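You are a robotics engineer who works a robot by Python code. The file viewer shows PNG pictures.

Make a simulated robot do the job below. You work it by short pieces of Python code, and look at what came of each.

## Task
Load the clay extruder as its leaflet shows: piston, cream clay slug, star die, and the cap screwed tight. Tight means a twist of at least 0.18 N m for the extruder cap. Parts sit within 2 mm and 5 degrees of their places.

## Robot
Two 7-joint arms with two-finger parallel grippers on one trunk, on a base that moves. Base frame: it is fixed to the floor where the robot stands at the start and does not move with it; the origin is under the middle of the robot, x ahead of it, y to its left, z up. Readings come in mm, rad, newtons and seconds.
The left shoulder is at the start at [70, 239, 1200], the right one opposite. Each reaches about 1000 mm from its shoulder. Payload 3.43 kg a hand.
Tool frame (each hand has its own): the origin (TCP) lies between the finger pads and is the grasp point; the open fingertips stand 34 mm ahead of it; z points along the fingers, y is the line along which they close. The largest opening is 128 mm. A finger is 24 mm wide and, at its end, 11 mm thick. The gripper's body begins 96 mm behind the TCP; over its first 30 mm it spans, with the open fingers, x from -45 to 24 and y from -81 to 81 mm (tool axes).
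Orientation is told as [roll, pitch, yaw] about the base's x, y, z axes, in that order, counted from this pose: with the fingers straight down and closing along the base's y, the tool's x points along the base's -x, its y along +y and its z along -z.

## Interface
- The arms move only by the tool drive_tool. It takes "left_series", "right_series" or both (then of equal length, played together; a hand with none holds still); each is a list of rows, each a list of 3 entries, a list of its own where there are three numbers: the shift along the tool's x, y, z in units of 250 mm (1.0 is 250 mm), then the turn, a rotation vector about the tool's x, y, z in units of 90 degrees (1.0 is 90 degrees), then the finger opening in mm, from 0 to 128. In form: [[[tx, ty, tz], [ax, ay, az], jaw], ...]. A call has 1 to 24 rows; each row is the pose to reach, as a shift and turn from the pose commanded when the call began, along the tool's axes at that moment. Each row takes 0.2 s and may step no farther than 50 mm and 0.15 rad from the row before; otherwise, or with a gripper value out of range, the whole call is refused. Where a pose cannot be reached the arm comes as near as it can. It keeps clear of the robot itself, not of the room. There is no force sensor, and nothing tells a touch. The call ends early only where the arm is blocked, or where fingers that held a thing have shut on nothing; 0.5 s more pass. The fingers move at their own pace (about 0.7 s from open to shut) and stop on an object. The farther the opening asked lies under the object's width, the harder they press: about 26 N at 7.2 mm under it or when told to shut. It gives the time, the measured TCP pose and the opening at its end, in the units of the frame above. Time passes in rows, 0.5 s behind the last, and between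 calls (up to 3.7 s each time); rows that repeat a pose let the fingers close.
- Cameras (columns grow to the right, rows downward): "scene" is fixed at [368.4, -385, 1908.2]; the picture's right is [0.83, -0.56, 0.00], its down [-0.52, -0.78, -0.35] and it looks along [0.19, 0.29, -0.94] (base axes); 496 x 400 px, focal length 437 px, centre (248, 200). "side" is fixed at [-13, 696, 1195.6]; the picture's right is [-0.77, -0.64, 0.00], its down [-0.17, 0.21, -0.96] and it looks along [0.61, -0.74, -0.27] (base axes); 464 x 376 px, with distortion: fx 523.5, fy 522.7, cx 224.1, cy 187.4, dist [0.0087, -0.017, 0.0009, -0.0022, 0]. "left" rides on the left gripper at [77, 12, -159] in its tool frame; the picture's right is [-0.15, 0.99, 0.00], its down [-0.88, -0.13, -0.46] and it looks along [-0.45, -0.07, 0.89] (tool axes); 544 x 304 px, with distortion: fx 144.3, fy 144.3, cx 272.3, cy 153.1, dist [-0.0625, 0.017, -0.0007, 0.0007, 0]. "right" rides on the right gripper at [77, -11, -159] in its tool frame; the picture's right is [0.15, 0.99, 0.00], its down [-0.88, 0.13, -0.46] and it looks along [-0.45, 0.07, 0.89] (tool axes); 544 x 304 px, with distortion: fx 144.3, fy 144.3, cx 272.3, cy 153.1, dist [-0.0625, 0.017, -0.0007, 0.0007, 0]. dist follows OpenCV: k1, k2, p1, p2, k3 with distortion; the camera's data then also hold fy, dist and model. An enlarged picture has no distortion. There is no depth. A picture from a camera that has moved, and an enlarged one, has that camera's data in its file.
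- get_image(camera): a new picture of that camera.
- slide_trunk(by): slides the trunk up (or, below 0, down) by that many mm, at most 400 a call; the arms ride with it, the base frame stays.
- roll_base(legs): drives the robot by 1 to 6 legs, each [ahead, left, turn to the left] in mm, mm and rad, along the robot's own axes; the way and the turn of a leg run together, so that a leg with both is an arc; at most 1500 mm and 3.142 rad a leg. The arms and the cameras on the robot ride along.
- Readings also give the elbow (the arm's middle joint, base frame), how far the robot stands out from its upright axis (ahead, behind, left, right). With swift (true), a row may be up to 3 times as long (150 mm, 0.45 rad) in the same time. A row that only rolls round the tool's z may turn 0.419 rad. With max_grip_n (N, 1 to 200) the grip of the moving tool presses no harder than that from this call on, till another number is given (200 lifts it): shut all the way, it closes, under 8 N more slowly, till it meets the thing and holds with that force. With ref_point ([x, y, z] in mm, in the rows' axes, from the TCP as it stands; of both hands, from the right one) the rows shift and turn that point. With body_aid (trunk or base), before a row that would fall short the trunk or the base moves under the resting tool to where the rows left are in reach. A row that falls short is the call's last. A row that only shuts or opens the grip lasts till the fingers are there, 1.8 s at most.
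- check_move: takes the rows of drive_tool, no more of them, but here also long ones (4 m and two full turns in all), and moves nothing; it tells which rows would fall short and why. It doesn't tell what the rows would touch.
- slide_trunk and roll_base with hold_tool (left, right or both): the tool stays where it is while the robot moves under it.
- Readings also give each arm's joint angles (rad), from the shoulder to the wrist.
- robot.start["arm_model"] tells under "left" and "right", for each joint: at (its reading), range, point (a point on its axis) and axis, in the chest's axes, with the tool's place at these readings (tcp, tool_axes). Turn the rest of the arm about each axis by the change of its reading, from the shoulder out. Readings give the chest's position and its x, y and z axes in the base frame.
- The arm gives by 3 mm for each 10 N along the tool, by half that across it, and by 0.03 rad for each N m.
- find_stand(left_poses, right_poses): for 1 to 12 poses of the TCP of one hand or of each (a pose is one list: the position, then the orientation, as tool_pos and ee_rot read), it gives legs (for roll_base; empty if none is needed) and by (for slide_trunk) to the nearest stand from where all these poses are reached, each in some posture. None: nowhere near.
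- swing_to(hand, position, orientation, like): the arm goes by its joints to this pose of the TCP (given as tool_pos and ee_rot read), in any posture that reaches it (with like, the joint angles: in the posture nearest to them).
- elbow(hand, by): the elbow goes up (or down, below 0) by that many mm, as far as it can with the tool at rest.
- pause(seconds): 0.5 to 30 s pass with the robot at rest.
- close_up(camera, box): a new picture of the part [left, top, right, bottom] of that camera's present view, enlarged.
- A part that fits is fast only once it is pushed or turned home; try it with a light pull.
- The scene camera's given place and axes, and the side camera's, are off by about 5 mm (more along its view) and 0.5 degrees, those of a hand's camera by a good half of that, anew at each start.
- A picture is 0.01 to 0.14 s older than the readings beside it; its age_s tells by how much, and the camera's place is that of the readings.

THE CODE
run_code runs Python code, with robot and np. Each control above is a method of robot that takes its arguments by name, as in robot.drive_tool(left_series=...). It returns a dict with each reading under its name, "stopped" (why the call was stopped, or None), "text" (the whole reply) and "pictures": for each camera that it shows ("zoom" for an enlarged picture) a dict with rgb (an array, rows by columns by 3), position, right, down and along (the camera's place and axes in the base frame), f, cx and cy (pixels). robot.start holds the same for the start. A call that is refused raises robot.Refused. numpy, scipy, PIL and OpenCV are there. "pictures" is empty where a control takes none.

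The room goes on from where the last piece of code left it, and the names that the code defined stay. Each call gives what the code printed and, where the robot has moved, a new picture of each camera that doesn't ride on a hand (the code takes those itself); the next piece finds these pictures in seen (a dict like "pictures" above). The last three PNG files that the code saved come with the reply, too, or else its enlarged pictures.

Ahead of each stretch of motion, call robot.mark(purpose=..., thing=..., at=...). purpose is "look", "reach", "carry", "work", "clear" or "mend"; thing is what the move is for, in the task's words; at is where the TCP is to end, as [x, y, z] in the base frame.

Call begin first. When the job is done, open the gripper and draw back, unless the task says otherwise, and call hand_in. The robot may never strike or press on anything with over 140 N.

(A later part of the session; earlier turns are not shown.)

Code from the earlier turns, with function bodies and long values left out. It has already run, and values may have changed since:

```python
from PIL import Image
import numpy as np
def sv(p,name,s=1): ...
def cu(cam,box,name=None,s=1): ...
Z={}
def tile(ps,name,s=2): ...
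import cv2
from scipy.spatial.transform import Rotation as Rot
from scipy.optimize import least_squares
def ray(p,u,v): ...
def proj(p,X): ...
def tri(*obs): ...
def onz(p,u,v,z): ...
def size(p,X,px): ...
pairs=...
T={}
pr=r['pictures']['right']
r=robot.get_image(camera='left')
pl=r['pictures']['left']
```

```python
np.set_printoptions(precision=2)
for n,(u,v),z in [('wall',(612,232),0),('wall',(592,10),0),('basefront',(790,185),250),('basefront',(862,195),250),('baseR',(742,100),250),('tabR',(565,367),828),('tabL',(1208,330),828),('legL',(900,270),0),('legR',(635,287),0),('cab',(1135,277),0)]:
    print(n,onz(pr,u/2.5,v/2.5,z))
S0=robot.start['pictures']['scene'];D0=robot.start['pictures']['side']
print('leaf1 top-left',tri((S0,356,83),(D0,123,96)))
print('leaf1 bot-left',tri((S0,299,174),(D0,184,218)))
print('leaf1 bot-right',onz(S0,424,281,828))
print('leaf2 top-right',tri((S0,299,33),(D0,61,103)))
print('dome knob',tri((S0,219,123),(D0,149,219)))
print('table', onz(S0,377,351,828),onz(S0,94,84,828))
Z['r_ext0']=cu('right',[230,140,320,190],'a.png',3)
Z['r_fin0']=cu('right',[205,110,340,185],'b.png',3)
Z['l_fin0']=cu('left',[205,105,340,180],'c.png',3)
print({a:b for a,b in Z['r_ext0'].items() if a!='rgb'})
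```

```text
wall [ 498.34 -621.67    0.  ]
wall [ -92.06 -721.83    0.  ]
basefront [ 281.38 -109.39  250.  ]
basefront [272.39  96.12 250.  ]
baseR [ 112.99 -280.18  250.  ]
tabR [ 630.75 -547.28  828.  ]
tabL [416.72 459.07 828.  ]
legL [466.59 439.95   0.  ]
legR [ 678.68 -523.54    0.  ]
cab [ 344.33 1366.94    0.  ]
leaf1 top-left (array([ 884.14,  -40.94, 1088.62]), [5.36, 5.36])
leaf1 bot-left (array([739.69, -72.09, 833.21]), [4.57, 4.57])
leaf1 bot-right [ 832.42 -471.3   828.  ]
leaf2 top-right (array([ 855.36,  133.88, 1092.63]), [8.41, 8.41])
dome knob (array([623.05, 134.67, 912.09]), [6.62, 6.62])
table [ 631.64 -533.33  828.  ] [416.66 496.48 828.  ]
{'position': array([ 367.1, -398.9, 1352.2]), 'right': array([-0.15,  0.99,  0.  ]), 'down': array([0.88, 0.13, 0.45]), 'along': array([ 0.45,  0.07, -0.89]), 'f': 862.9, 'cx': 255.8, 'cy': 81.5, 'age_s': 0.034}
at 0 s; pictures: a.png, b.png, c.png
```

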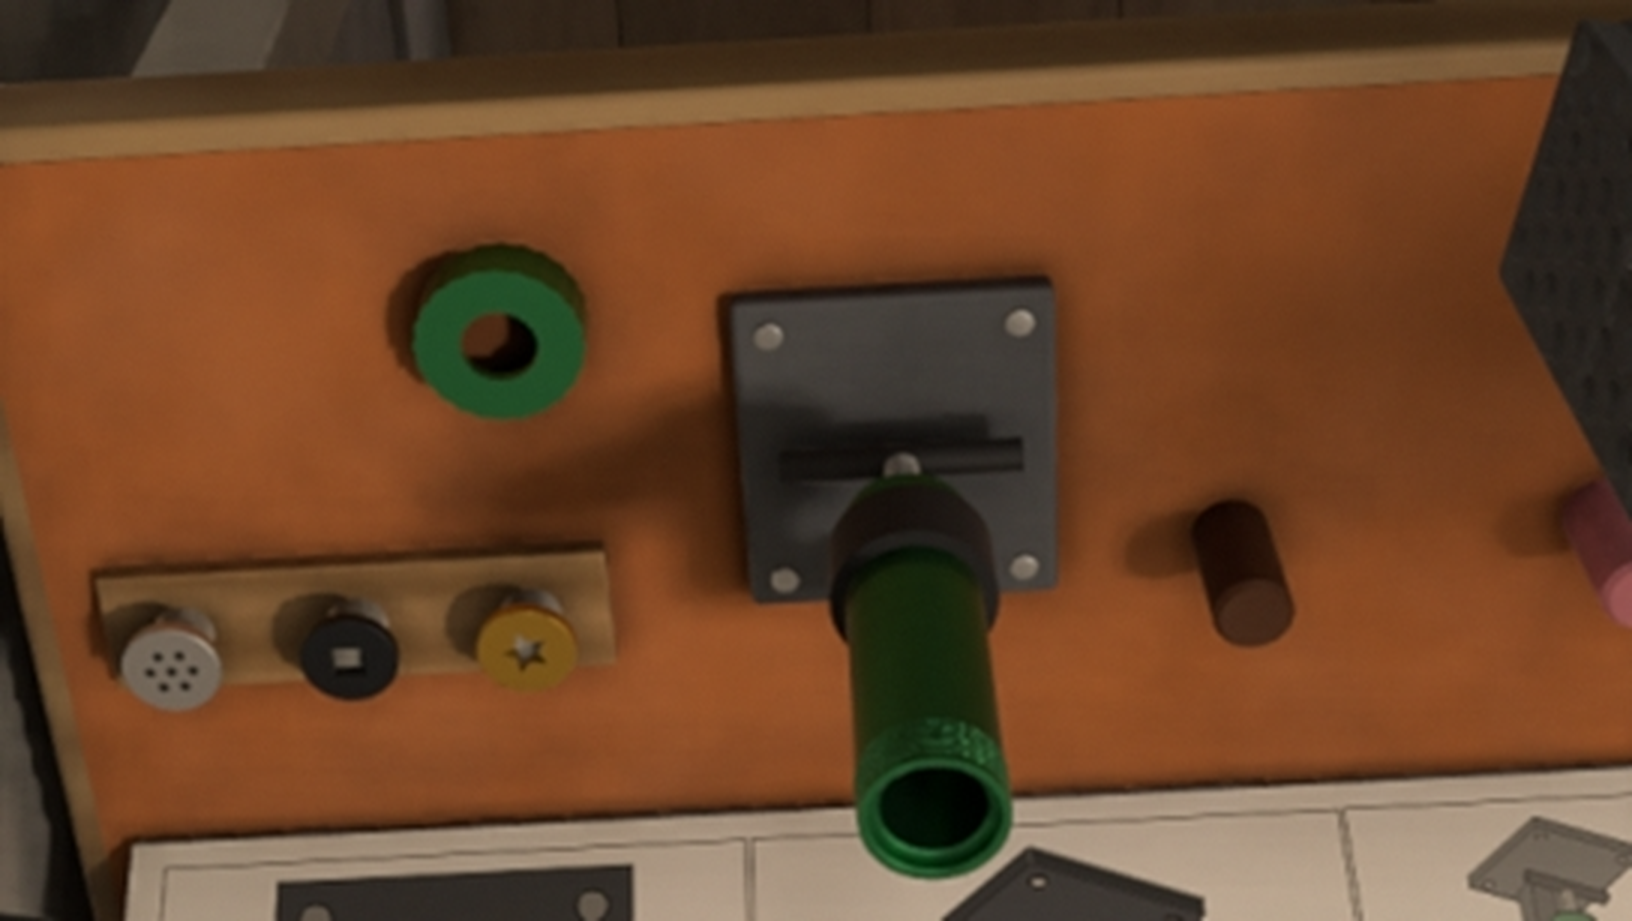

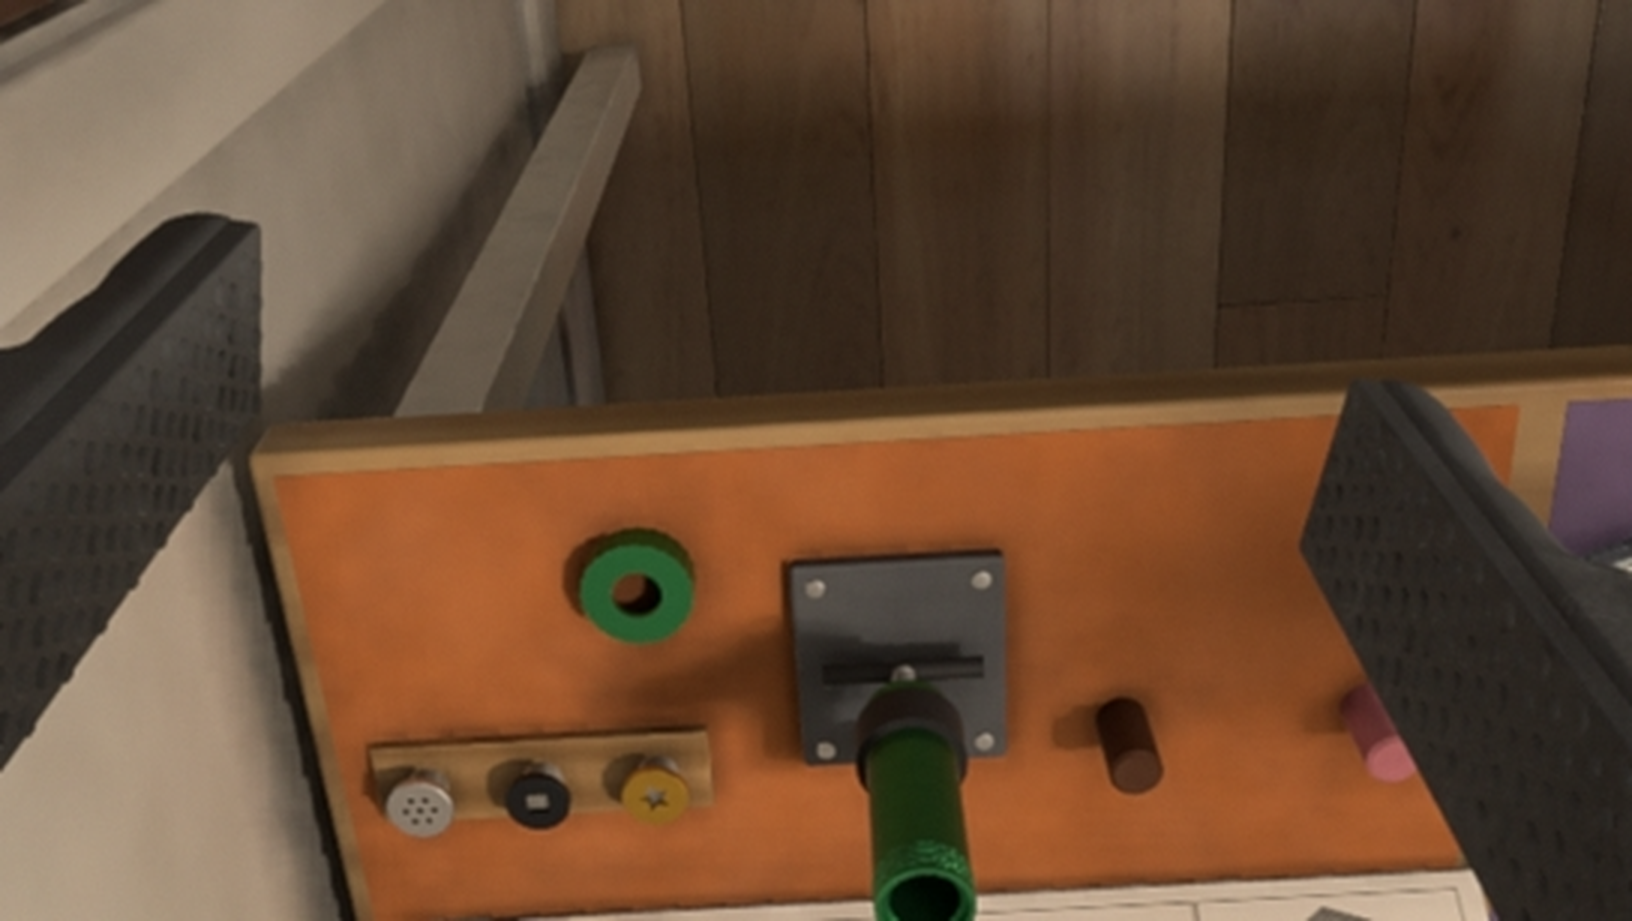

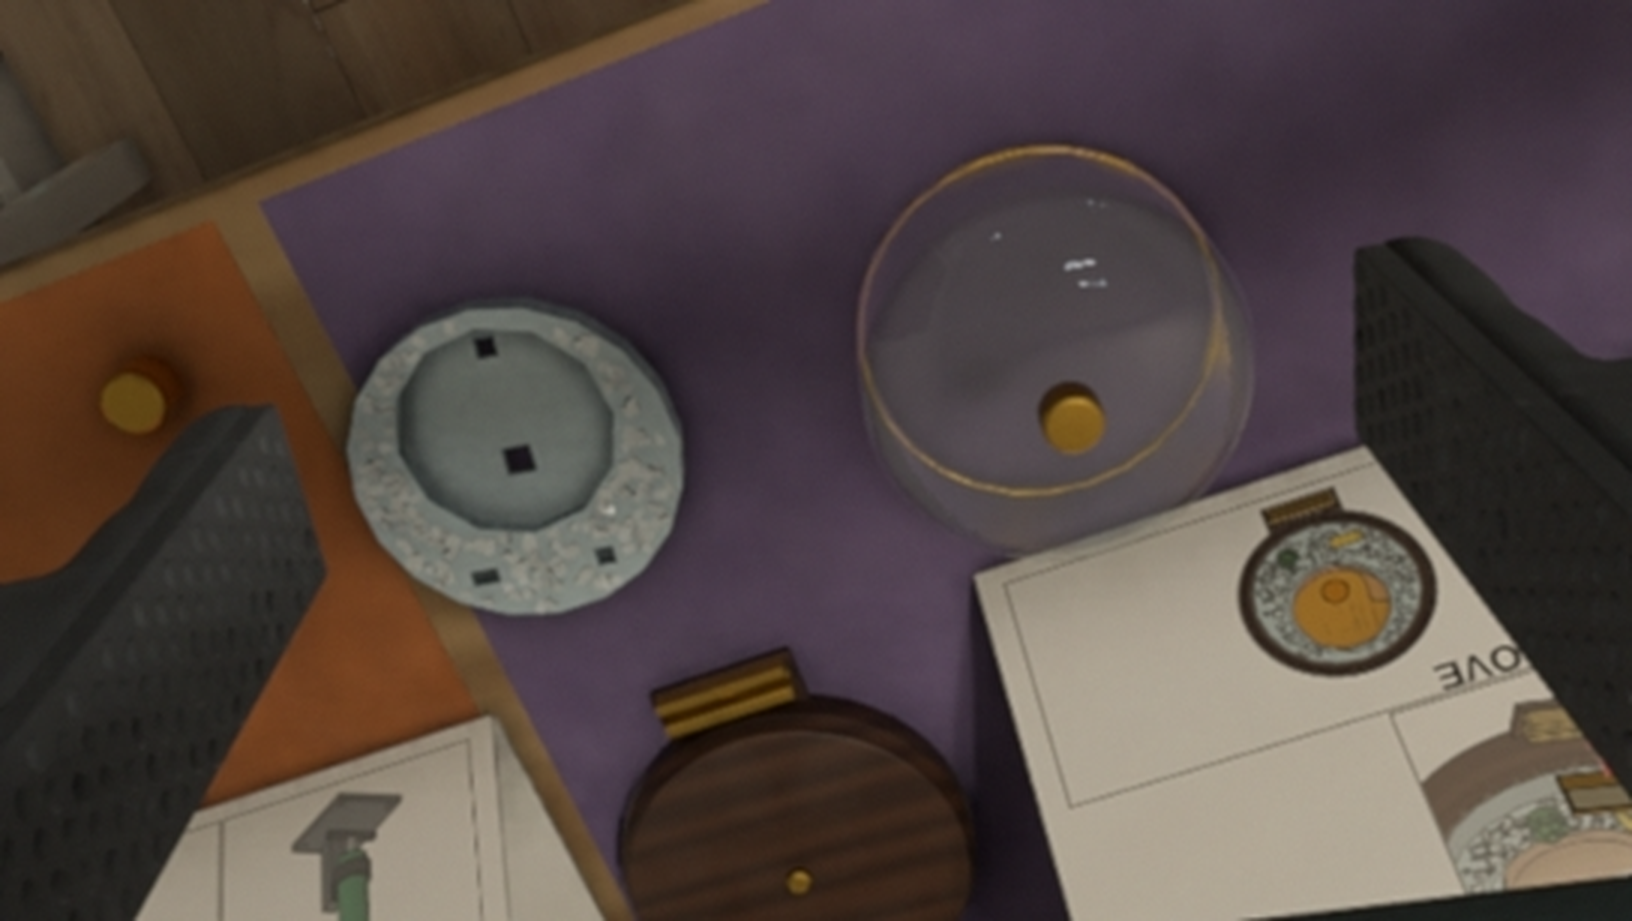

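```python
Z['sc_lf']=cu('scene',[170,90,250,155],'a.png',2)
Z['l_slug0']=cu('left',[320,75,410,125],'b.png',3)
Z['l_ext0']=cu('left',[135,135,225,185],'c.png',3)
```

```text
at 0 s; pictures: a.png, b.png, c.png
```

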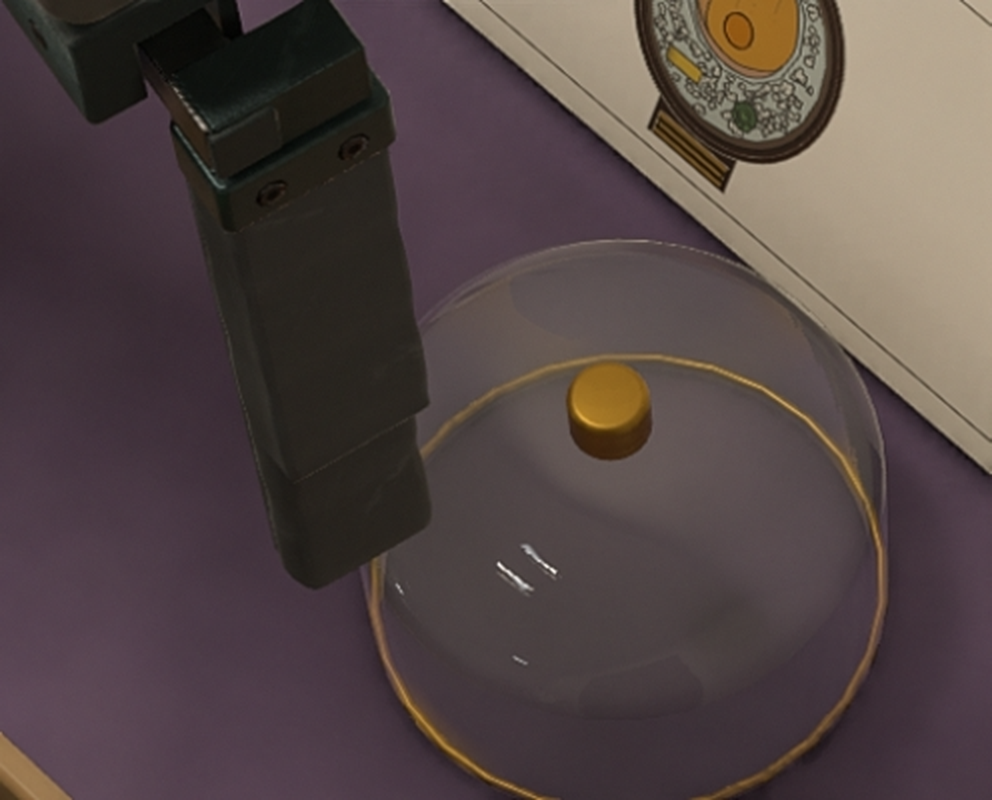

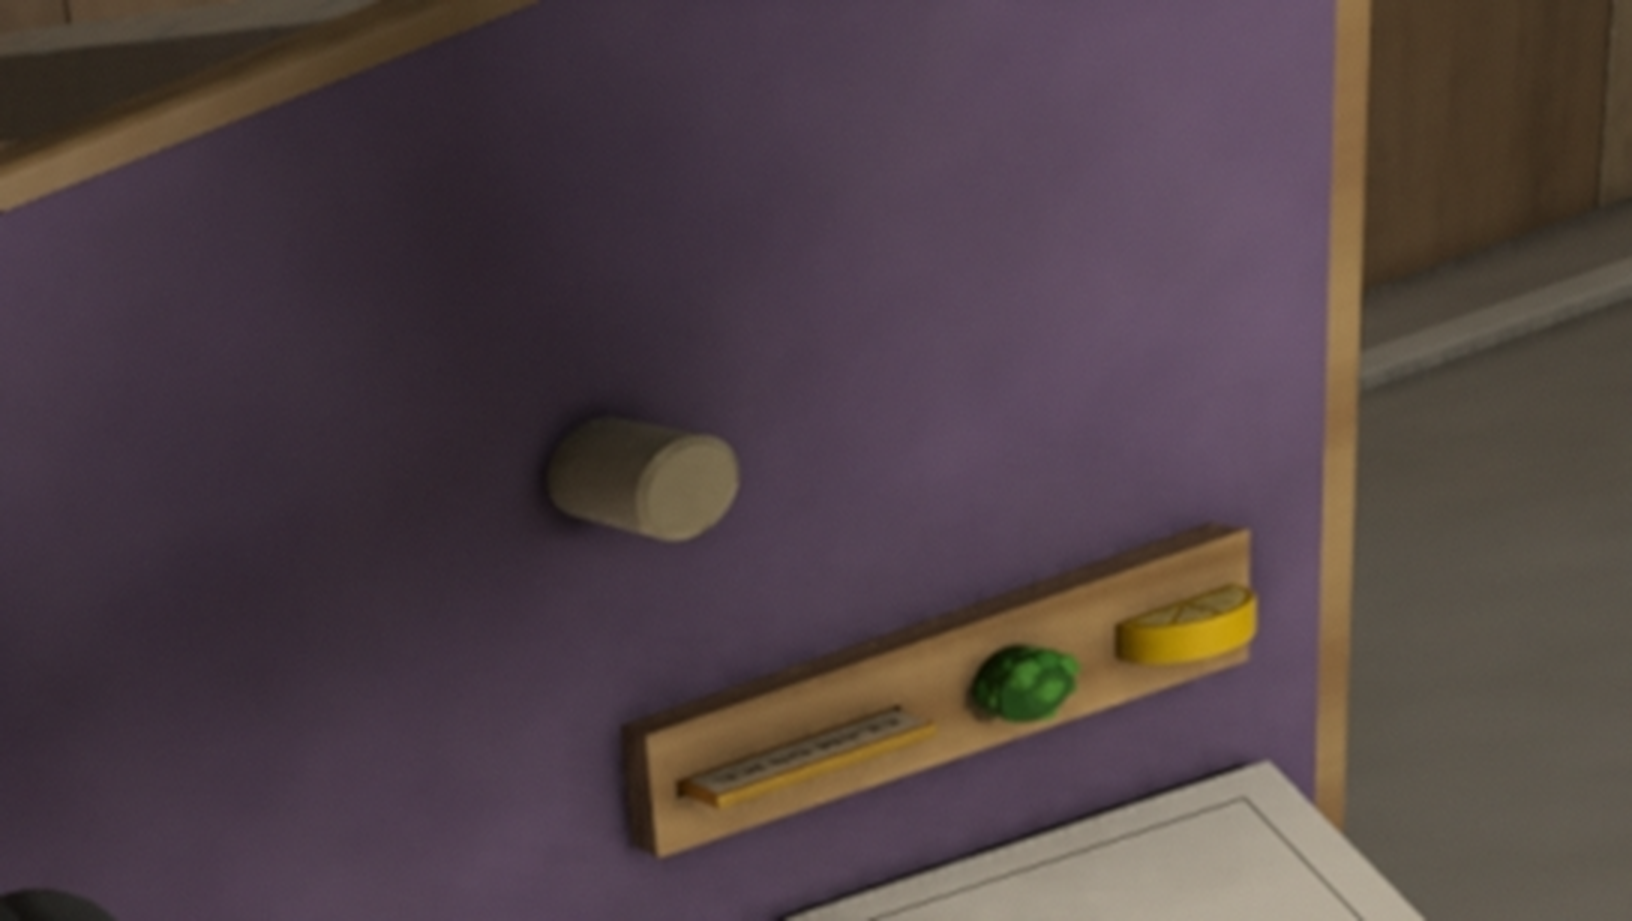

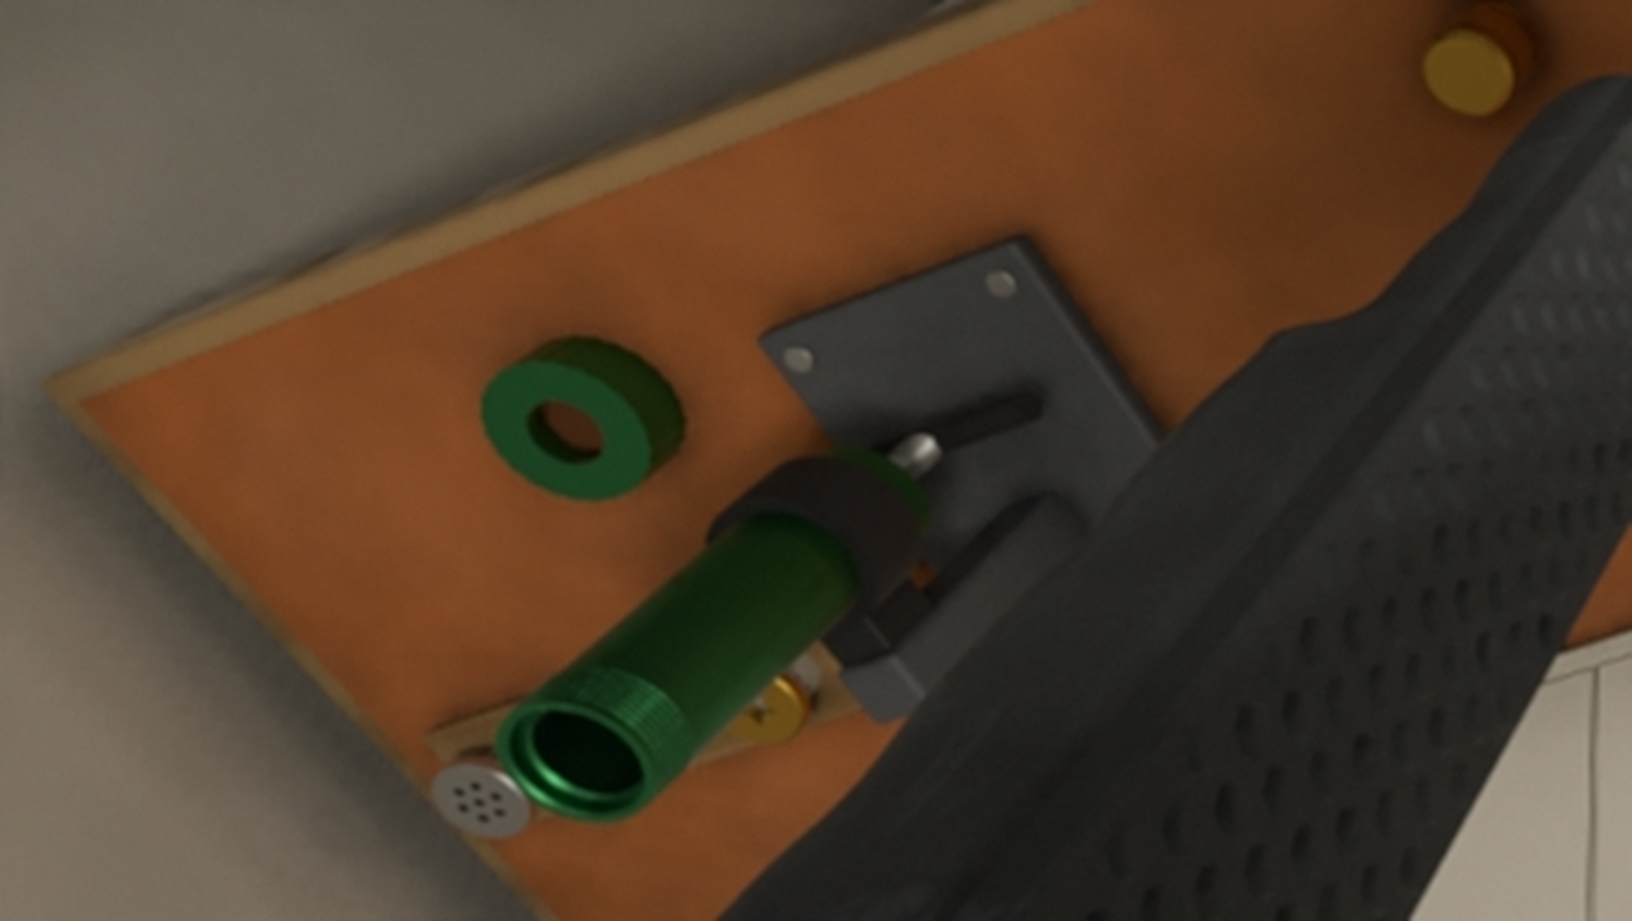

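```python
Z['si_dome']=cu('side',[120,195,200,260],'a.png',2)
Z['sc_lt']=cu('scene',[285,20,385,100])
Z['si_lt']=cu('side',[45,70,145,150])
tile([Z['sc_lt'],Z['si_lt']],'b.png')
Z['sc_mat']=cu('scene',[235,165,315,230],'c.png',2)
```

```text
at 0 s; pictures: a.png, b.png, c.png
```

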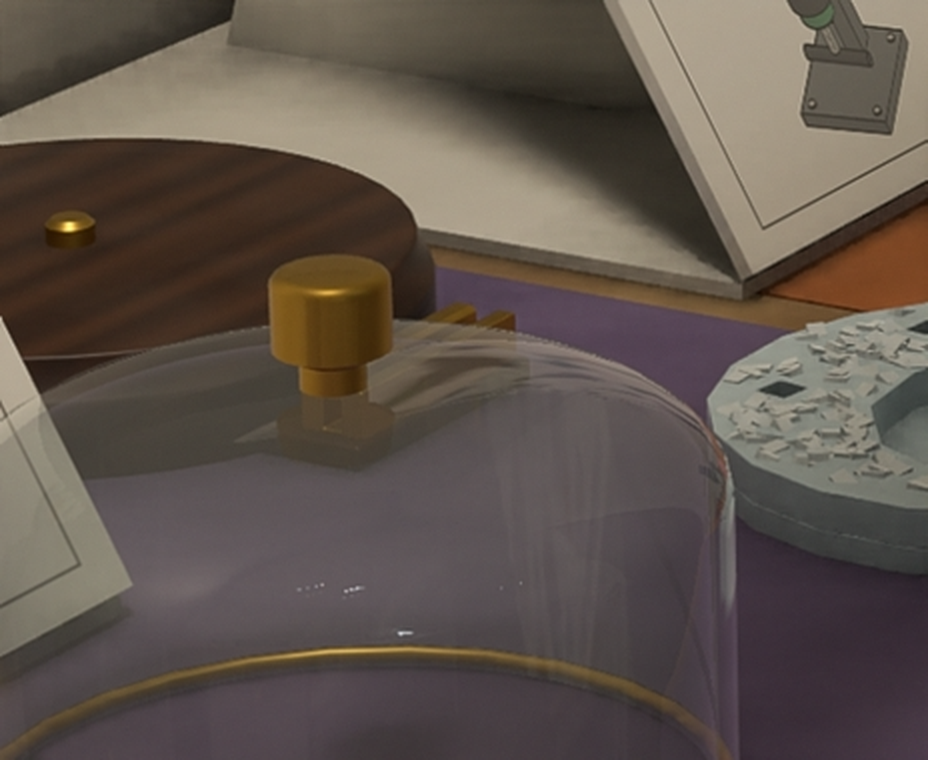

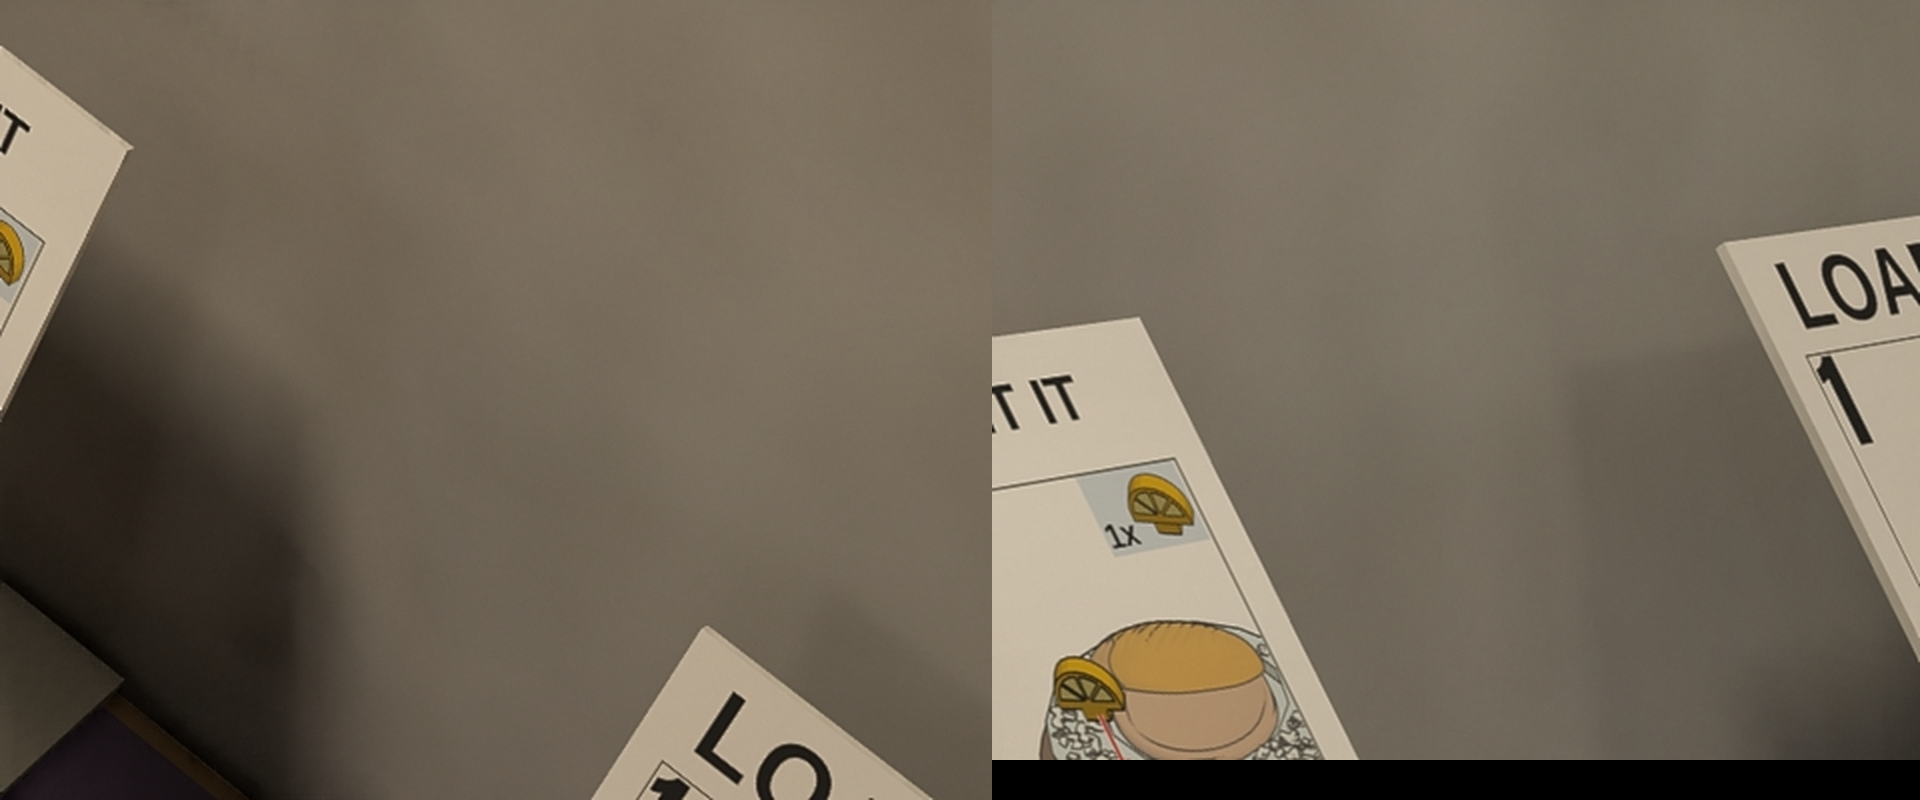

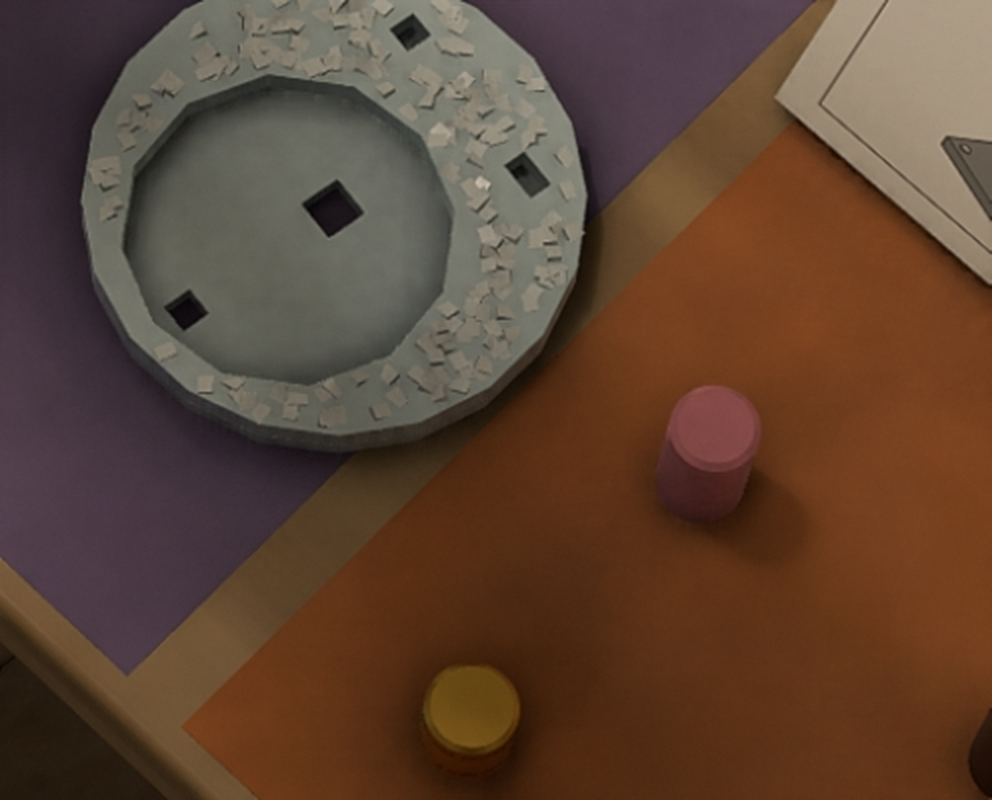

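```python
R0=np.diag([-1.,1,-1])
def Rof(rpy): return Rot.from_euler('xyz',rpy).as_matrix()@R0
def rpyof(R): return Rot.from_matrix(R@R0).as_euler('xyz')
def Rc(p):
    M=np.c_[p['right'],p['down'],p['along']];U,_,Vt=np.linalg.svd(M);return U@Vt
def ex(v): return cv2.Rodrigues(np.array(v,float))[0]
REST={}   # name -> (pos,R,opening)
def addrest(name,r):
    for h in('left','right'):
        REST[h[0]+name]=(np.array(r[h+'_tool_pos'],float),Rof(r[h+'_ee_rot']),r[h+'_opening'])
addrest('0',robot.start)
MOUNT={}
for h,p in(('l',pl),('r',pr)):
    P,R,_=REST[h+'0'];MOUNT[h]=(R.T@(p['position']-P),R.T@Rc(p));print(MOUNT[h][0],np.round(MOUNT[h][1].T,4).tolist())
OBS=[] # (zoomname, camkey, rest, point, u,v,sigma)
def ob(zn,s,pts,rest='0',off=0,sig=0.6):
    cam=zn.split('_')[0]
    for k,(u,v) in pts.items(): OBS.append((zn,cam,rest,k,(u-off)/s,v/s,sig))
for k,o in pairs.items():
    for n,u,v in o: ob(n,2,{k:(u,v)},sig=1.0)
ob('r_ext0',3,dict(barrel=(935,817),b2=(1020,322),b3=(768,336),b1=(1024,567),b4=(785,580),cap=(499,344),die=(527,651),brown=(1255,613),sq=(349,660),sieve=(172,672)))
ob('sc_ext',2,dict(b4=(664,424)))
ob('sc_cap',2,dict(sq=(852,375)))
ob('r_fin0',3,dict(mo1=(1518,405),mp1=(1567,402),mo2=(275,477),pink=(1391,759)))
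ob('l_fin0',3,dict(pis=(133,404),mo1=(215,221),mp1=(261,203),knob=(1073,424),h1=(485,347),h2=(519,459),h3=(605,555),pin=(798,883),lf1=(470,739),lf2=(1004,585)))
ob('l_slug0',3,dict(slug=(691,488)))
ob('l_ext0',3,dict(pis=(1468,73),cap=(565,431),b2=(1000,284),b3=(797,359),barrel=(578,762),sieve=(479,802),mo2=(80,402)))
ob('sc_lf',2,dict(knob=(608,395)))
ob('si_dome',2,dict(knob=(329,273),pin=(70,219),lf1=(764,228),lf2=(79,565),h3=(783,389)))
ob('si_pis',2,dict(mo1=(1757,674),mp1=(1716,707)),off=992)
ob('sc_mat',2,dict(mo1=(184,726),mp1=(129,676),h1=(186,310),h2=(333,208),h3=(410,33),lf1=(821,103)))
ob('sc_lt',2,dict(lt2=(45,242),lt1=(662,762)))
ob('si_lt',2,dict(lt2=(1175,458),lt1=(1807,355)),off=992)
# finger corners: (hand, sx, sy)
ob('r_fin0',3,{('r',1,-1):(259,226),('r',-1,-1):(261,412),('r',1,1):(1352,380),('r',-1,1):(1300,549)},sig=0.8)
ob('l_fin0',3,{('l',1,-1):(276,406),('l',-1,-1):(327,578),('l',1,1):(1355,249),('l',-1,1):(1358,432)},sig=0.8)
ob('si_lf',2,{('l',1,1):(279,632),('l',-1,-1):(657,601),('l',1,-1):(760,604)},sig=0.8)
ob('sc_slug',2,{('l',1,1):(637,398)},sig=1.5)
FIX={'sc':(S0['position'],Rc(S0)),'si':(D0['position'],Rc(D0))}
SP,SR=0.4,0.0015
def solve(verbose=True):
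    global SOL,PT
    names=sorted({o[3] for o in OBS if isinstance(o[3],str)})
    rests=sorted({o[1]+o[2] for o in OBS if o[1] in'lr'}|{o[3][0]+o[2] for o in OBS if not isinstance(o[3],str)})
    idx={};n=0
    for k in['sc','si','l','r']+rests: idx[k]=n;n+=6
    idx['fin']=n;n+=3
    for k in names: idx['P'+k]=n;n+=3
    x0=np.zeros(n)
    for k in names:
        oo=[(Z[o[0]],o[4],o[5]) for o in OBS if o[3]==k]
        x0[idx['P'+k]:idx['P'+k]+3]=tri(*oo)[0] if len(oo)>1 else onz(*oo[0],835)
    def build(x):
        S={}
        for k in('sc','si'):
            d=x[idx[k]:idx[k]+6];P,R=FIX[k];S[k]=(P+R@d[:3],R@ex(d[3:]*1e-3))
        for k in'lr':
            d=x[idx[k]:idx[k]+6];P,R=MOUNT[k];S['m'+k]=(P+R@d[:3],R@ex(d[3:]*1e-3))
        for k in rests:
            d=x[idx[k]:idx[k]+6];P,R,_=REST[k];P=P+d[:3];R=ex(d[3:]*1e-3)@R;S['t'+k]=(P,R)
            m=S['m'+k[0]];S[k]=(P+R@m[0],R@m[1])
        S['fin']=x[idx['fin']:idx['fin']+3]
        return S
    def res(x):
        S=build(x);out=[];f=S['fin']
        for zn,cam,rest,k,u,v,sg in OBS:
            P,R=S[cam+rest] if cam in'lr' else S[cam]
            if isinstance(k,str): X=x[idx['P'+k]:idx['P'+k]+3]
            else:
                tp,tR=S['t'+k[0]+rest];X=tp+tR@np.array([k[1]*(12+f[0]),k[2]*(REST[k[0]+rest][2]/2+f[1]),34+f[2]])
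            c=R.T@(X-P);p=Z[zn]
            out+=[(c[0]/c[2]*p['f']+p['cx']-u)/sg,(c[1]/c[2]*p['f']+p['cy']-v)/sg]
        for k in('sc','si'): out+=list(x[idx[k]:idx[k]+6]/np.array([4,4,9,7,7,7]))
        for k in'lr': out+=list(x[idx[k]:idx[k]+6]/np.array([2.2,2.2,4,4,4,4]))
        for k in rests: out+=list(x[idx[k]:idx[k]+6]/np.array([SP]*3+[SR*1e3]*3))
        out+=list(f/np.array([.5,.3,.5]))
        for k in names: out+=list((x-x0)[idx['P'+k]:idx['P'+k]+3]/500)
        g=lambda k:x[idx['P'+k]+2]
        out+=[(g('slug')-g('pink'))/.4,(g('brown')-g('pink'))/.3,(g('mo1')-g('mo2'))/.2,(g('b1')-g('b2'))/.1,(g('b3')-g('b2'))/.1,(g('b4')-g('b2'))/.1]
        return np.array(out)
    s=least_squares(res,x0,loss='soft_l1',f_scale=2)
    SOL=build(s.x);PT={k:s.x[idx['P'+k]:idx['P'+k]+3] for k in names}
    C=np.linalg.inv(s.jac.T@s.jac);sd=np.sqrt(np.diag(C))
    rr=res(s.x)[:2*len(OBS)].reshape(-1,2)
    print('rms',rr.std(),'fin',SOL['fin'])
    for o,e in zip(OBS,rr):
        if np.abs(e).max()>2.2: print(' big',o[0],o[3],e)
    if verbose:
        for k in['sc','si','l','r']+rests: print(k,s.x[idx[k]:idx[k]+6],sd[idx[k]:idx[k]+6])
        for k in names: print(k,PT[k],sd[idx['P'+k]:idx['P'+k]+3])
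solve()
```

```text
[  76.96   11.17 -159.93] [[-0.145, 0.9894, 0.0021], [-0.882, -0.1283, -0.4535], [-0.4485, -0.0677, 0.8912]]
[  78.75  -11.62 -159.43] [[0.1473, 0.9891, -0.0], [-0.8806, 0.1311, -0.4554], [-0.4504, 0.0671, 0.8903]]
rms 0.43351310456303754 fin [-0.22  1.44  0.05]
sc [  3.49  -0.41 -10.57 -13.76   3.34  -0.84] [2.02 1.88 2.17 1.95 2.18 1.56]
si [-5.51  0.26 -5.21 -0.94  2.91 -0.84] [1.57 1.43 2.36 1.47 1.78 2.12]
l [-0.53  1.66 -2.04 -1.96  1.8   5.46] [0.41 0.6  0.96 2.47 1.62 1.48]
r [-0.22 -1.95  0.1  -3.76  6.04  0.51] [0.65 0.64 1.02 2.71 2.75 1.54]
l0 [-0.04 -0.24 -0.1  -0.21 -0.2  -0.15] [0.38 0.42 0.39 1.26 1.43 1.32]
r0 [-0.02  0.22  0.08  0.71 -0.54  0.98] [0.39 0.42 0.39 1.48 1.47 1.41]
b1 [ 709.05 -280.43  829.14] [1.26 0.94 1.24]
b2 [ 642.54 -294.58  829.14] [1.14 0.92 1.24]
b3 [ 654.63 -351.5   829.13] [1.19 1.03 1.24]
b4 [ 721.24 -337.25  829.14] [1.31 1.03 1.24]
barrel [ 674.27 -317.89  969.74] [0.97 0.85 0.97]
brown [ 696.35 -230.9   856.85] [1.15 0.85 1.17]
cap [ 663.06 -412.56  834.17] [1.27 1.16 1.27]
die [ 742.29 -397.13  841.61] [1.41 1.17 1.34]
h1 [606.9  -50.04 825.35] [1.04 0.66 1.67]
h2 [646.94 -48.02 825.21] [1.09 0.68 1.7 ]
h3 [682.85 -25.27 832.07] [1.05 0.65 1.21]
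knob [628.7  128.02 905.63] [0.85 0.69 1.02]
lf1 [748.08 -88.89 831.58] [1.18 0.7  1.28]
lf2 [714.74 107.13 831.44] [1.24 0.85 1.3 ]
lt1 [ 876.2   -61.91 1059.08] [1.14 0.76 1.15]
lt2 [ 842.51  134.32 1058.87] [1.04 0.83 1.12]
mo1 [ 555.04 -126.44  819.68] [0.97 0.68 1.18]
mo2 [ 643.3  -540.78  819.72] [1.39 1.57 1.2 ]
mp1 [ 551.55 -110.66  819.72] [0.96 0.67 1.17]
pin [818.01  20.3  846.38] [1.49 0.94 1.4 ]
pink [ 677.91 -142.97  856.87] [1.07 0.76 1.15]
pis [ 603.7  -161.32  841.78] [1.   0.71 1.18]
sieve [ 759.75 -481.06  842.82] [1.6  1.48 1.5 ]
slug [543.   360.6  857.05] [1.02 1.16 1.15]
sq [ 751.01 -439.2   841.65] [1.54 1.26 2.04]
at 0 s; pictures: none, as the robot has not moved
```

```python
import inspect
src=open('/dev/null').read() if False else None
FSIG=np.array([.5,3,.5])
def solve(verbose=True):
    global SOL,PT
    names=sorted({o[3] for o in OBS if isinstance(o[3],str)})
    rests=sorted({o[1]+o[2] for o in OBS if o[1] in'lr'}|{o[3][0]+o[2] for o in OBS if not isinstance(o[3],str)})
    idx={};n=0
    for k in['sc','si','l','r']+rests: idx[k]=n;n+=6
    idx['fin']=n;n+=3
    for k in names: idx['P'+k]=n;n+=3
    x0=np.zeros(n)
    for k in names:
        oo=[(Z[o[0]],o[4],o[5]) for o in OBS if o[3]==k]
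        x0[idx['P'+k]:idx['P'+k]+3]=PT[k] if k in PT else (tri(*oo)[0] if len(oo)>1 else onz(*oo[0],835))
    def build(x):
        S={}
        for k in('sc','si'):
            d=x[idx[k]:idx[k]+6];P,R=FIX[k];S[k]=(P+R@d[:3],R@ex(d[3:]*1e-3))
        for k in'lr':
            d=x[idx[k]:idx[k]+6];P,R=MOUNT[k];S['m'+k]=(P+R@d[:3],R@ex(d[3:]*1e-3))
        for k in rests:
            d=x[idx[k]:idx[k]+6];P,R,_=REST[k];P=P+d[:3];R=ex(d[3:]*1e-3)@R;S['t'+k]=(P,R)
            m=S['m'+k[0]];S[k]=(P+R@m[0],R@m[1])
        S['fin']=x[idx['fin']:idx['fin']+3]
        return S
    def res(x):
        S=build(x);out=[];f=S['fin']
        for zn,cam,rest,k,u,v,sg in OBS:
            P,R=S[cam+rest] if cam in'lr' else S[cam]
            if isinstance(k,str): X=x[idx['P'+k]:idx['P'+k]+3]
            else:
                tp,tR=S['t'+k[0]+rest];X=tp+tR@np.array([k[1]*(12+f[0]),k[2]*(REST[k[0]+rest][2]/2+f[1]),34+f[2]])
            c=R.T@(X-P);p=Z[zn]
            out+=[(c[0]/c[2]*p['f']+p['cx']-u)/sg,(c[1]/c[2]*p['f']+p['cy']-v)/sg]
        for k in('sc','si'): out+=list(x[idx[k]:idx[k]+6]/np.array([4,4,9,7,7,7]))
        for k in'lr': out+=list(x[idx[k]:idx[k]+6]/np.array([2.2,2.2,4,4,4,4]))
        for k in rests: out+=list(x[idx[k]:idx[k]+6]/np.array([SP]*3+[SR*1e3]*3))
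        out+=list(f/FSIG)
        for k in names: out+=list((x-x0)[idx['P'+k]:idx['P'+k]+3]/500)
        g=lambda k:x[idx['P'+k]+2]
        out+=[(g('slug')-g('pink'))/.4,(g('brown')-g('pink'))/.3,(g('mo1')-g('mo2'))/.2,(g('b1')-g('b2'))/.1,(g('b3')-g('b2'))/.1,(g('b4')-g('b2'))/.1]
        return np.array(out)
    s=least_squares(res,x0,loss='soft_l1',f_scale=2)
    SOL=build(s.x);PT={k:s.x[idx['P'+k]:idx['P'+k]+3] for k in names}
    C=np.linalg.inv(s.jac.T@s.jac);sd=np.sqrt(np.diag(C))
    rr=res(s.x)[:2*len(OBS)].reshape(-1,2)
    print('rms',rr.std(),'fin',SOL['fin'])
    for o,e in zip(OBS,rr):
        if np.abs(e).max()>2.2: print(' big',o[0],o[3],e)
    for k in['sc','si','l','r']+rests: print(k,s.x[idx[k]:idx[k]+6],sd[idx[k]:idx[k]+6])
    for k in ['barrel','pis','slug','die','cap','mo1']: print(k,PT[k],sd[idx['P'+k]:idx['P'+k]+3])
SP=0.8
solve()
B=PT['barrel']
def pose(p,z,yaw): return [float(p[0]),float(p[1]),float(z),0,0,float(yaw)]
Rp=[pose(PT['pis'],866,0.2),pose(B,1000,0.2),pose(B,1040,0.2),pose(PT['die'],873,0.2),pose(PT['cap'],858,0.2)]
for name,l,rr in [('right only',None,Rp),('right+slug',None,Rp+[pose(PT['slug'],878,0.8)]),('both',[pose(PT['slug'],878,0),pose(B,1000,-0.6),pose(B,1050,-0.6)],Rp),('left',[pose(PT['slug'],878,0),pose(B,1000,-0.6),pose(B,1050,-0.6)],None)]:
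    kw={}
    if l: kw['left_poses']=l
    if rr: kw['right_poses']=rr
    try: print(name,robot.find_stand(**kw)['text'])
    except Exception as e: print(name,e)
```

```text
rms 0.4079048651126744 fin [-0.16  1.84  0.07]
sc [  3.95   0.09 -11.97 -13.65   2.71  -0.31] [2.06 1.95 2.66 2.   2.18 1.62]
si [-6.1   1.19 -6.37 -0.11  3.84 -0.32] [1.77 1.56 3.01 1.47 1.84 2.16]
l [-0.58  1.85 -3.08 -1.4   2.03  5.98] [0.42 0.6  1.03 2.45 1.65 1.5 ]
r [ 0.07 -1.61 -1.04 -2.51  4.69  0.73] [0.64 0.65 1.11 2.77 2.72 1.55]
l0 [-0.13 -0.48 -0.07 -0.13 -0.12  0.06] [0.7  0.81 0.7  1.26 1.43 1.33]
r0 [-0.08  0.4   0.03  0.52 -0.39  0.73] [0.72 0.81 0.7  1.45 1.46 1.39]
barrel [ 673.83 -318.38  970.  ] [1.16 1.02 1.19]
pis [ 603.28 -161.67  841.7 ] [1.15 0.89 1.45]
slug [542.63 361.22 856.96] [1.2  1.62 1.43]
die [ 741.78 -397.76  841.74] [1.57 1.35 1.59]
cap [ 662.51 -413.16  834.22] [1.41 1.35 1.53]
mo1 [ 554.59 -126.64  819.52] [1.1  0.87 1.46]
right only legs: [[75.0, -75.0, 0.0]]
by: 0.0
right+slug legs: [[150.0, 75.0, 0.0]]
by: 0.0
both legs: [[150.0, -150.0, 0.0]]
by: 0.0
left legs: [[150.0, -150.0, 0.0]]
by: 0.0
at 0 s; pictures: scene, side
```

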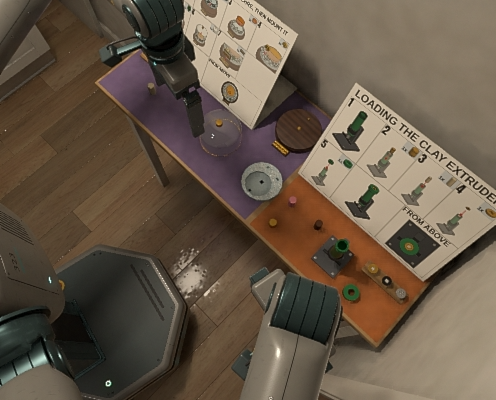

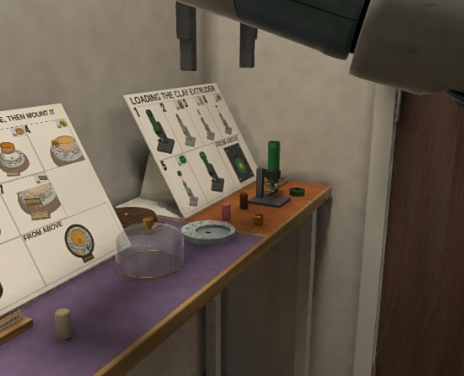

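```python
AM=robot.start['arm_model']
def fk(h,q):
    m=AM[h];R=np.eye(3);t=np.zeros(3);pts=[];axs=[]
    for i in range(7):
        a=np.array(m['axis'][i]);a=a/np.linalg.norm(a);p=np.array(m['point'][i])
        pts.append(R@p+t);axs.append(R@a)
        Ri=ex(a*(q[i]-m['at'][i]));t=R@(p-Ri@p)+t;R=R@Ri
    return R@np.array(m['tcp'])+t,R@np.array(m['tool_axes']).T,np.array(pts),np.array(axs)
def ik(h,q,P,R,it=60):
    q=np.array(q,float);rg=np.array(AM[h]['range'])
    for _ in range(it):
        p,r,pts,axs=fk(h,q)
        e=np.r_[(P-p)/300,Rot.from_matrix(R@r.T).as_rotvec()]
        if np.linalg.norm(e)<1e-4:break
        J=np.vstack([np.cross(axs,p-pts).T/300,axs.T])
        dq=J.T@np.linalg.solve(J@J.T+1e-3*np.eye(6),e)
        q=np.clip(q+dq*min(1,.1/np.abs(dq).max()),rg[:,0],rg[:,1])
    return q,np.linalg.norm(e)
def Rz(a): return ex([0,0,a])
def walld(p): return (p[1]-(-622+0.2126*(p[0]-498)))*0.978
def sim(h,base,seq,dz=0):
    C=np.array([base[0]+4,base[1],1200.+dz]);Rb=Rz(base[2]);q=np.array(AM[h]['at'])
    p,r,pts,_=fk(h,q);print(h,'start tcp',C+Rb@p,'elb',C+Rb@pts[3],'wall',round(walld(C+Rb@pts[3])))
    for n,P,yaw in seq:
        q,e=ik(h,q,Rb.T@(np.array(P)-C),Rb.T@Rof([0,0,yaw]),200)
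        pts=fk(h,q)[2];el=C+Rb@pts[3]
        print('  ',n,q,round(e,3),'elb',el.round(),'wall',round(walld(el)))
RS=[('pis',[603,-162,866],-.6),('bar',[674,-318,1000],-.98),('die',[742,-398,874],-1.1),('bar',[674,-318,1003],-.98),('cap',[662,-413,858],-.5),('bar',[674,-318,1003],0)]
LS=[('slug',[543,361,880],-.5),('mid',[600,50,1060],-.7),('bar',[674,-318,1030],-.98)]
for base in [(150,0,-.35),(170,-30,-.25),(180,-60,-.15)]:
    print(base);sim('right',base,RS);sim('left',base,LS)
r=robot.check_move(right_series=[[[-0.4,0.8,1.0],[0,0,0.3],60]]);print(r['text'])
```

```text
(150, 0, -0.35)
right start tcp [ 432.91 -510.06 1196.9 ] elb [ 103.36 -584.05 1464.6 ] wall 119
   pis [-1.15  2.57  1.02  2.08 -1.61  0.99 -1.09] 0.738 elb [ 390. -563. 1339.] wall 80
   bar [-1.15  2.57  1.11  1.76 -1.28  1.24 -1.35] 0.219 elb [ 390. -562. 1342.] wall 82
   die [-1.15  2.57  0.82  1.46 -1.18  0.97 -1.54] 0.537 elb [ 389. -566. 1333.] wall 77
   bar [-1.15  2.57  1.12  1.76 -1.27  1.25 -1.35] 0.215 elb [ 390. -562. 1342.] wall 82
   cap [-1.15  2.57  0.72  1.69 -1.29  0.87 -2.01] 0.27 elb [ 388. -568. 1331.] wall 76
   bar [-1.15  2.57  1.12  1.76 -1.27  1.25 -2.33] 0.216 elb [ 390. -562. 1342.] wall 82
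left start tcp [ 657.5  -106.51 1195.3 ] elb [ 710.26  209.78 1322.5 ] wall 769
   slug [ 1.19  1.85 -1.63  2.51 -1.87  1.25 -2.56] 0.042 elb [ 367.  627. 1230.] wall 1248
   mid [ 1.6   0.81 -1.27  2.39 -1.32  1.77 -1.88] 0.0 elb [ 696.  365. 1220.] wall 924
   bar [ 1.59 -0.03 -1.42  1.32 -1.59  1.72 -2.42] 0.0 elb [ 685.   16. 1215.] wall 585
(170, -30, -0.25)
right start tcp [ 502.44 -509.67 1196.9 ] elb [ 181.92 -616.18 1464.6 ] wall 71
   pis [-1.15  2.57  1.    2.17 -1.66  0.99 -0.92] 0.649 elb [ 465. -567. 1338.] wall 61
   bar [-1.15  2.57  1.09  1.92 -1.31  1.23 -1.19] 0.011 elb [ 465. -566. 1341.] wall 62
   die [-1.15  2.57  0.75  1.62 -1.23  0.92 -1.39] 0.279 elb [ 463. -571. 1332.] wall 57
   bar [-1.15  2.57  1.09  1.92 -1.31  1.24 -1.19] 0.007 elb [ 465. -566. 1341.] wall 62
   cap [-1.15  2.57  0.62  1.87 -1.38  0.8  -1.83] 0.046 elb [ 462. -574. 1329.] wall 55
   bar [-1.15  2.57  1.09  1.92 -1.31  1.24 -2.17] 0.008 elb [ 465. -566. 1341.] wall 62
left start tcp [ 685.62  -85.71 1195.3 ] elb [ 706.54  234.26 1322.5 ] wall 794
   slug [ 1.19  1.8  -1.59  2.51 -1.85  1.27 -2.64] 0.0 elb [ 345.  613. 1223.] wall 1240
   mid [ 1.6   0.76 -1.27  2.41 -1.31  1.77 -1.91] 0.0 elb [ 686.  368. 1222.] wall 930
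   bar [ 1.59 -0.08 -1.42  1.38 -1.57  1.72 -2.4 ] 0.0 elb [ 691.   16. 1216.] wall 584
(180, -60, -0.15)
right start tcp [ 558.68 -504.48 1196.9 ] elb [ 250.4  -642.46 1464.6 ] wall 31
   pis [-1.15  2.57  0.98  2.23 -1.7   0.99 -0.78] 0.591 elb [ 527. -565. 1338.] wall 49
   bar [-1.07  2.52  0.99  2.04 -1.31  1.16 -1.07] 0.0 elb [ 502. -580. 1362.] wall 40
   die [-1.15  2.57  0.67  1.75 -1.29  0.86 -1.25] 0.077 elb [ 526. -571. 1330.] wall 44
   bar [-0.98  2.57  0.87  2.04 -1.24  1.07 -1.11] 0.0 elb [ 499. -563. 1393.] wall 57
   cap [-1.15  2.46  0.62  2.   -1.51  0.84 -1.65] 0.0 elb [ 498. -605. 1319.] wall 16
   bar [-0.98  2.57  0.87  2.04 -1.24  1.07 -2.09] 0.0 elb [ 499. -563. 1393.] wall 57
left start tcp [ 698.63  -64.35 1195.3 ] elb [ 687.49  256.11 1322.5 ] wall 819
   slug [ 1.19  1.72 -1.55  2.45 -1.81  1.3  -2.73] 0.0 elb [ 320.  596. 1212.] wall 1228
   mid [ 1.61  0.72 -1.28  2.4  -1.31  1.76 -1.99] 0.0 elb [ 661.  375. 1223.] wall 941
   bar [ 1.6  -0.14 -1.43  1.42 -1.56  1.71 -2.42] 0.0 elb [ 687.   16. 1218.] wall 585
every row is in reach
at 0 s; pictures: scene, side
```

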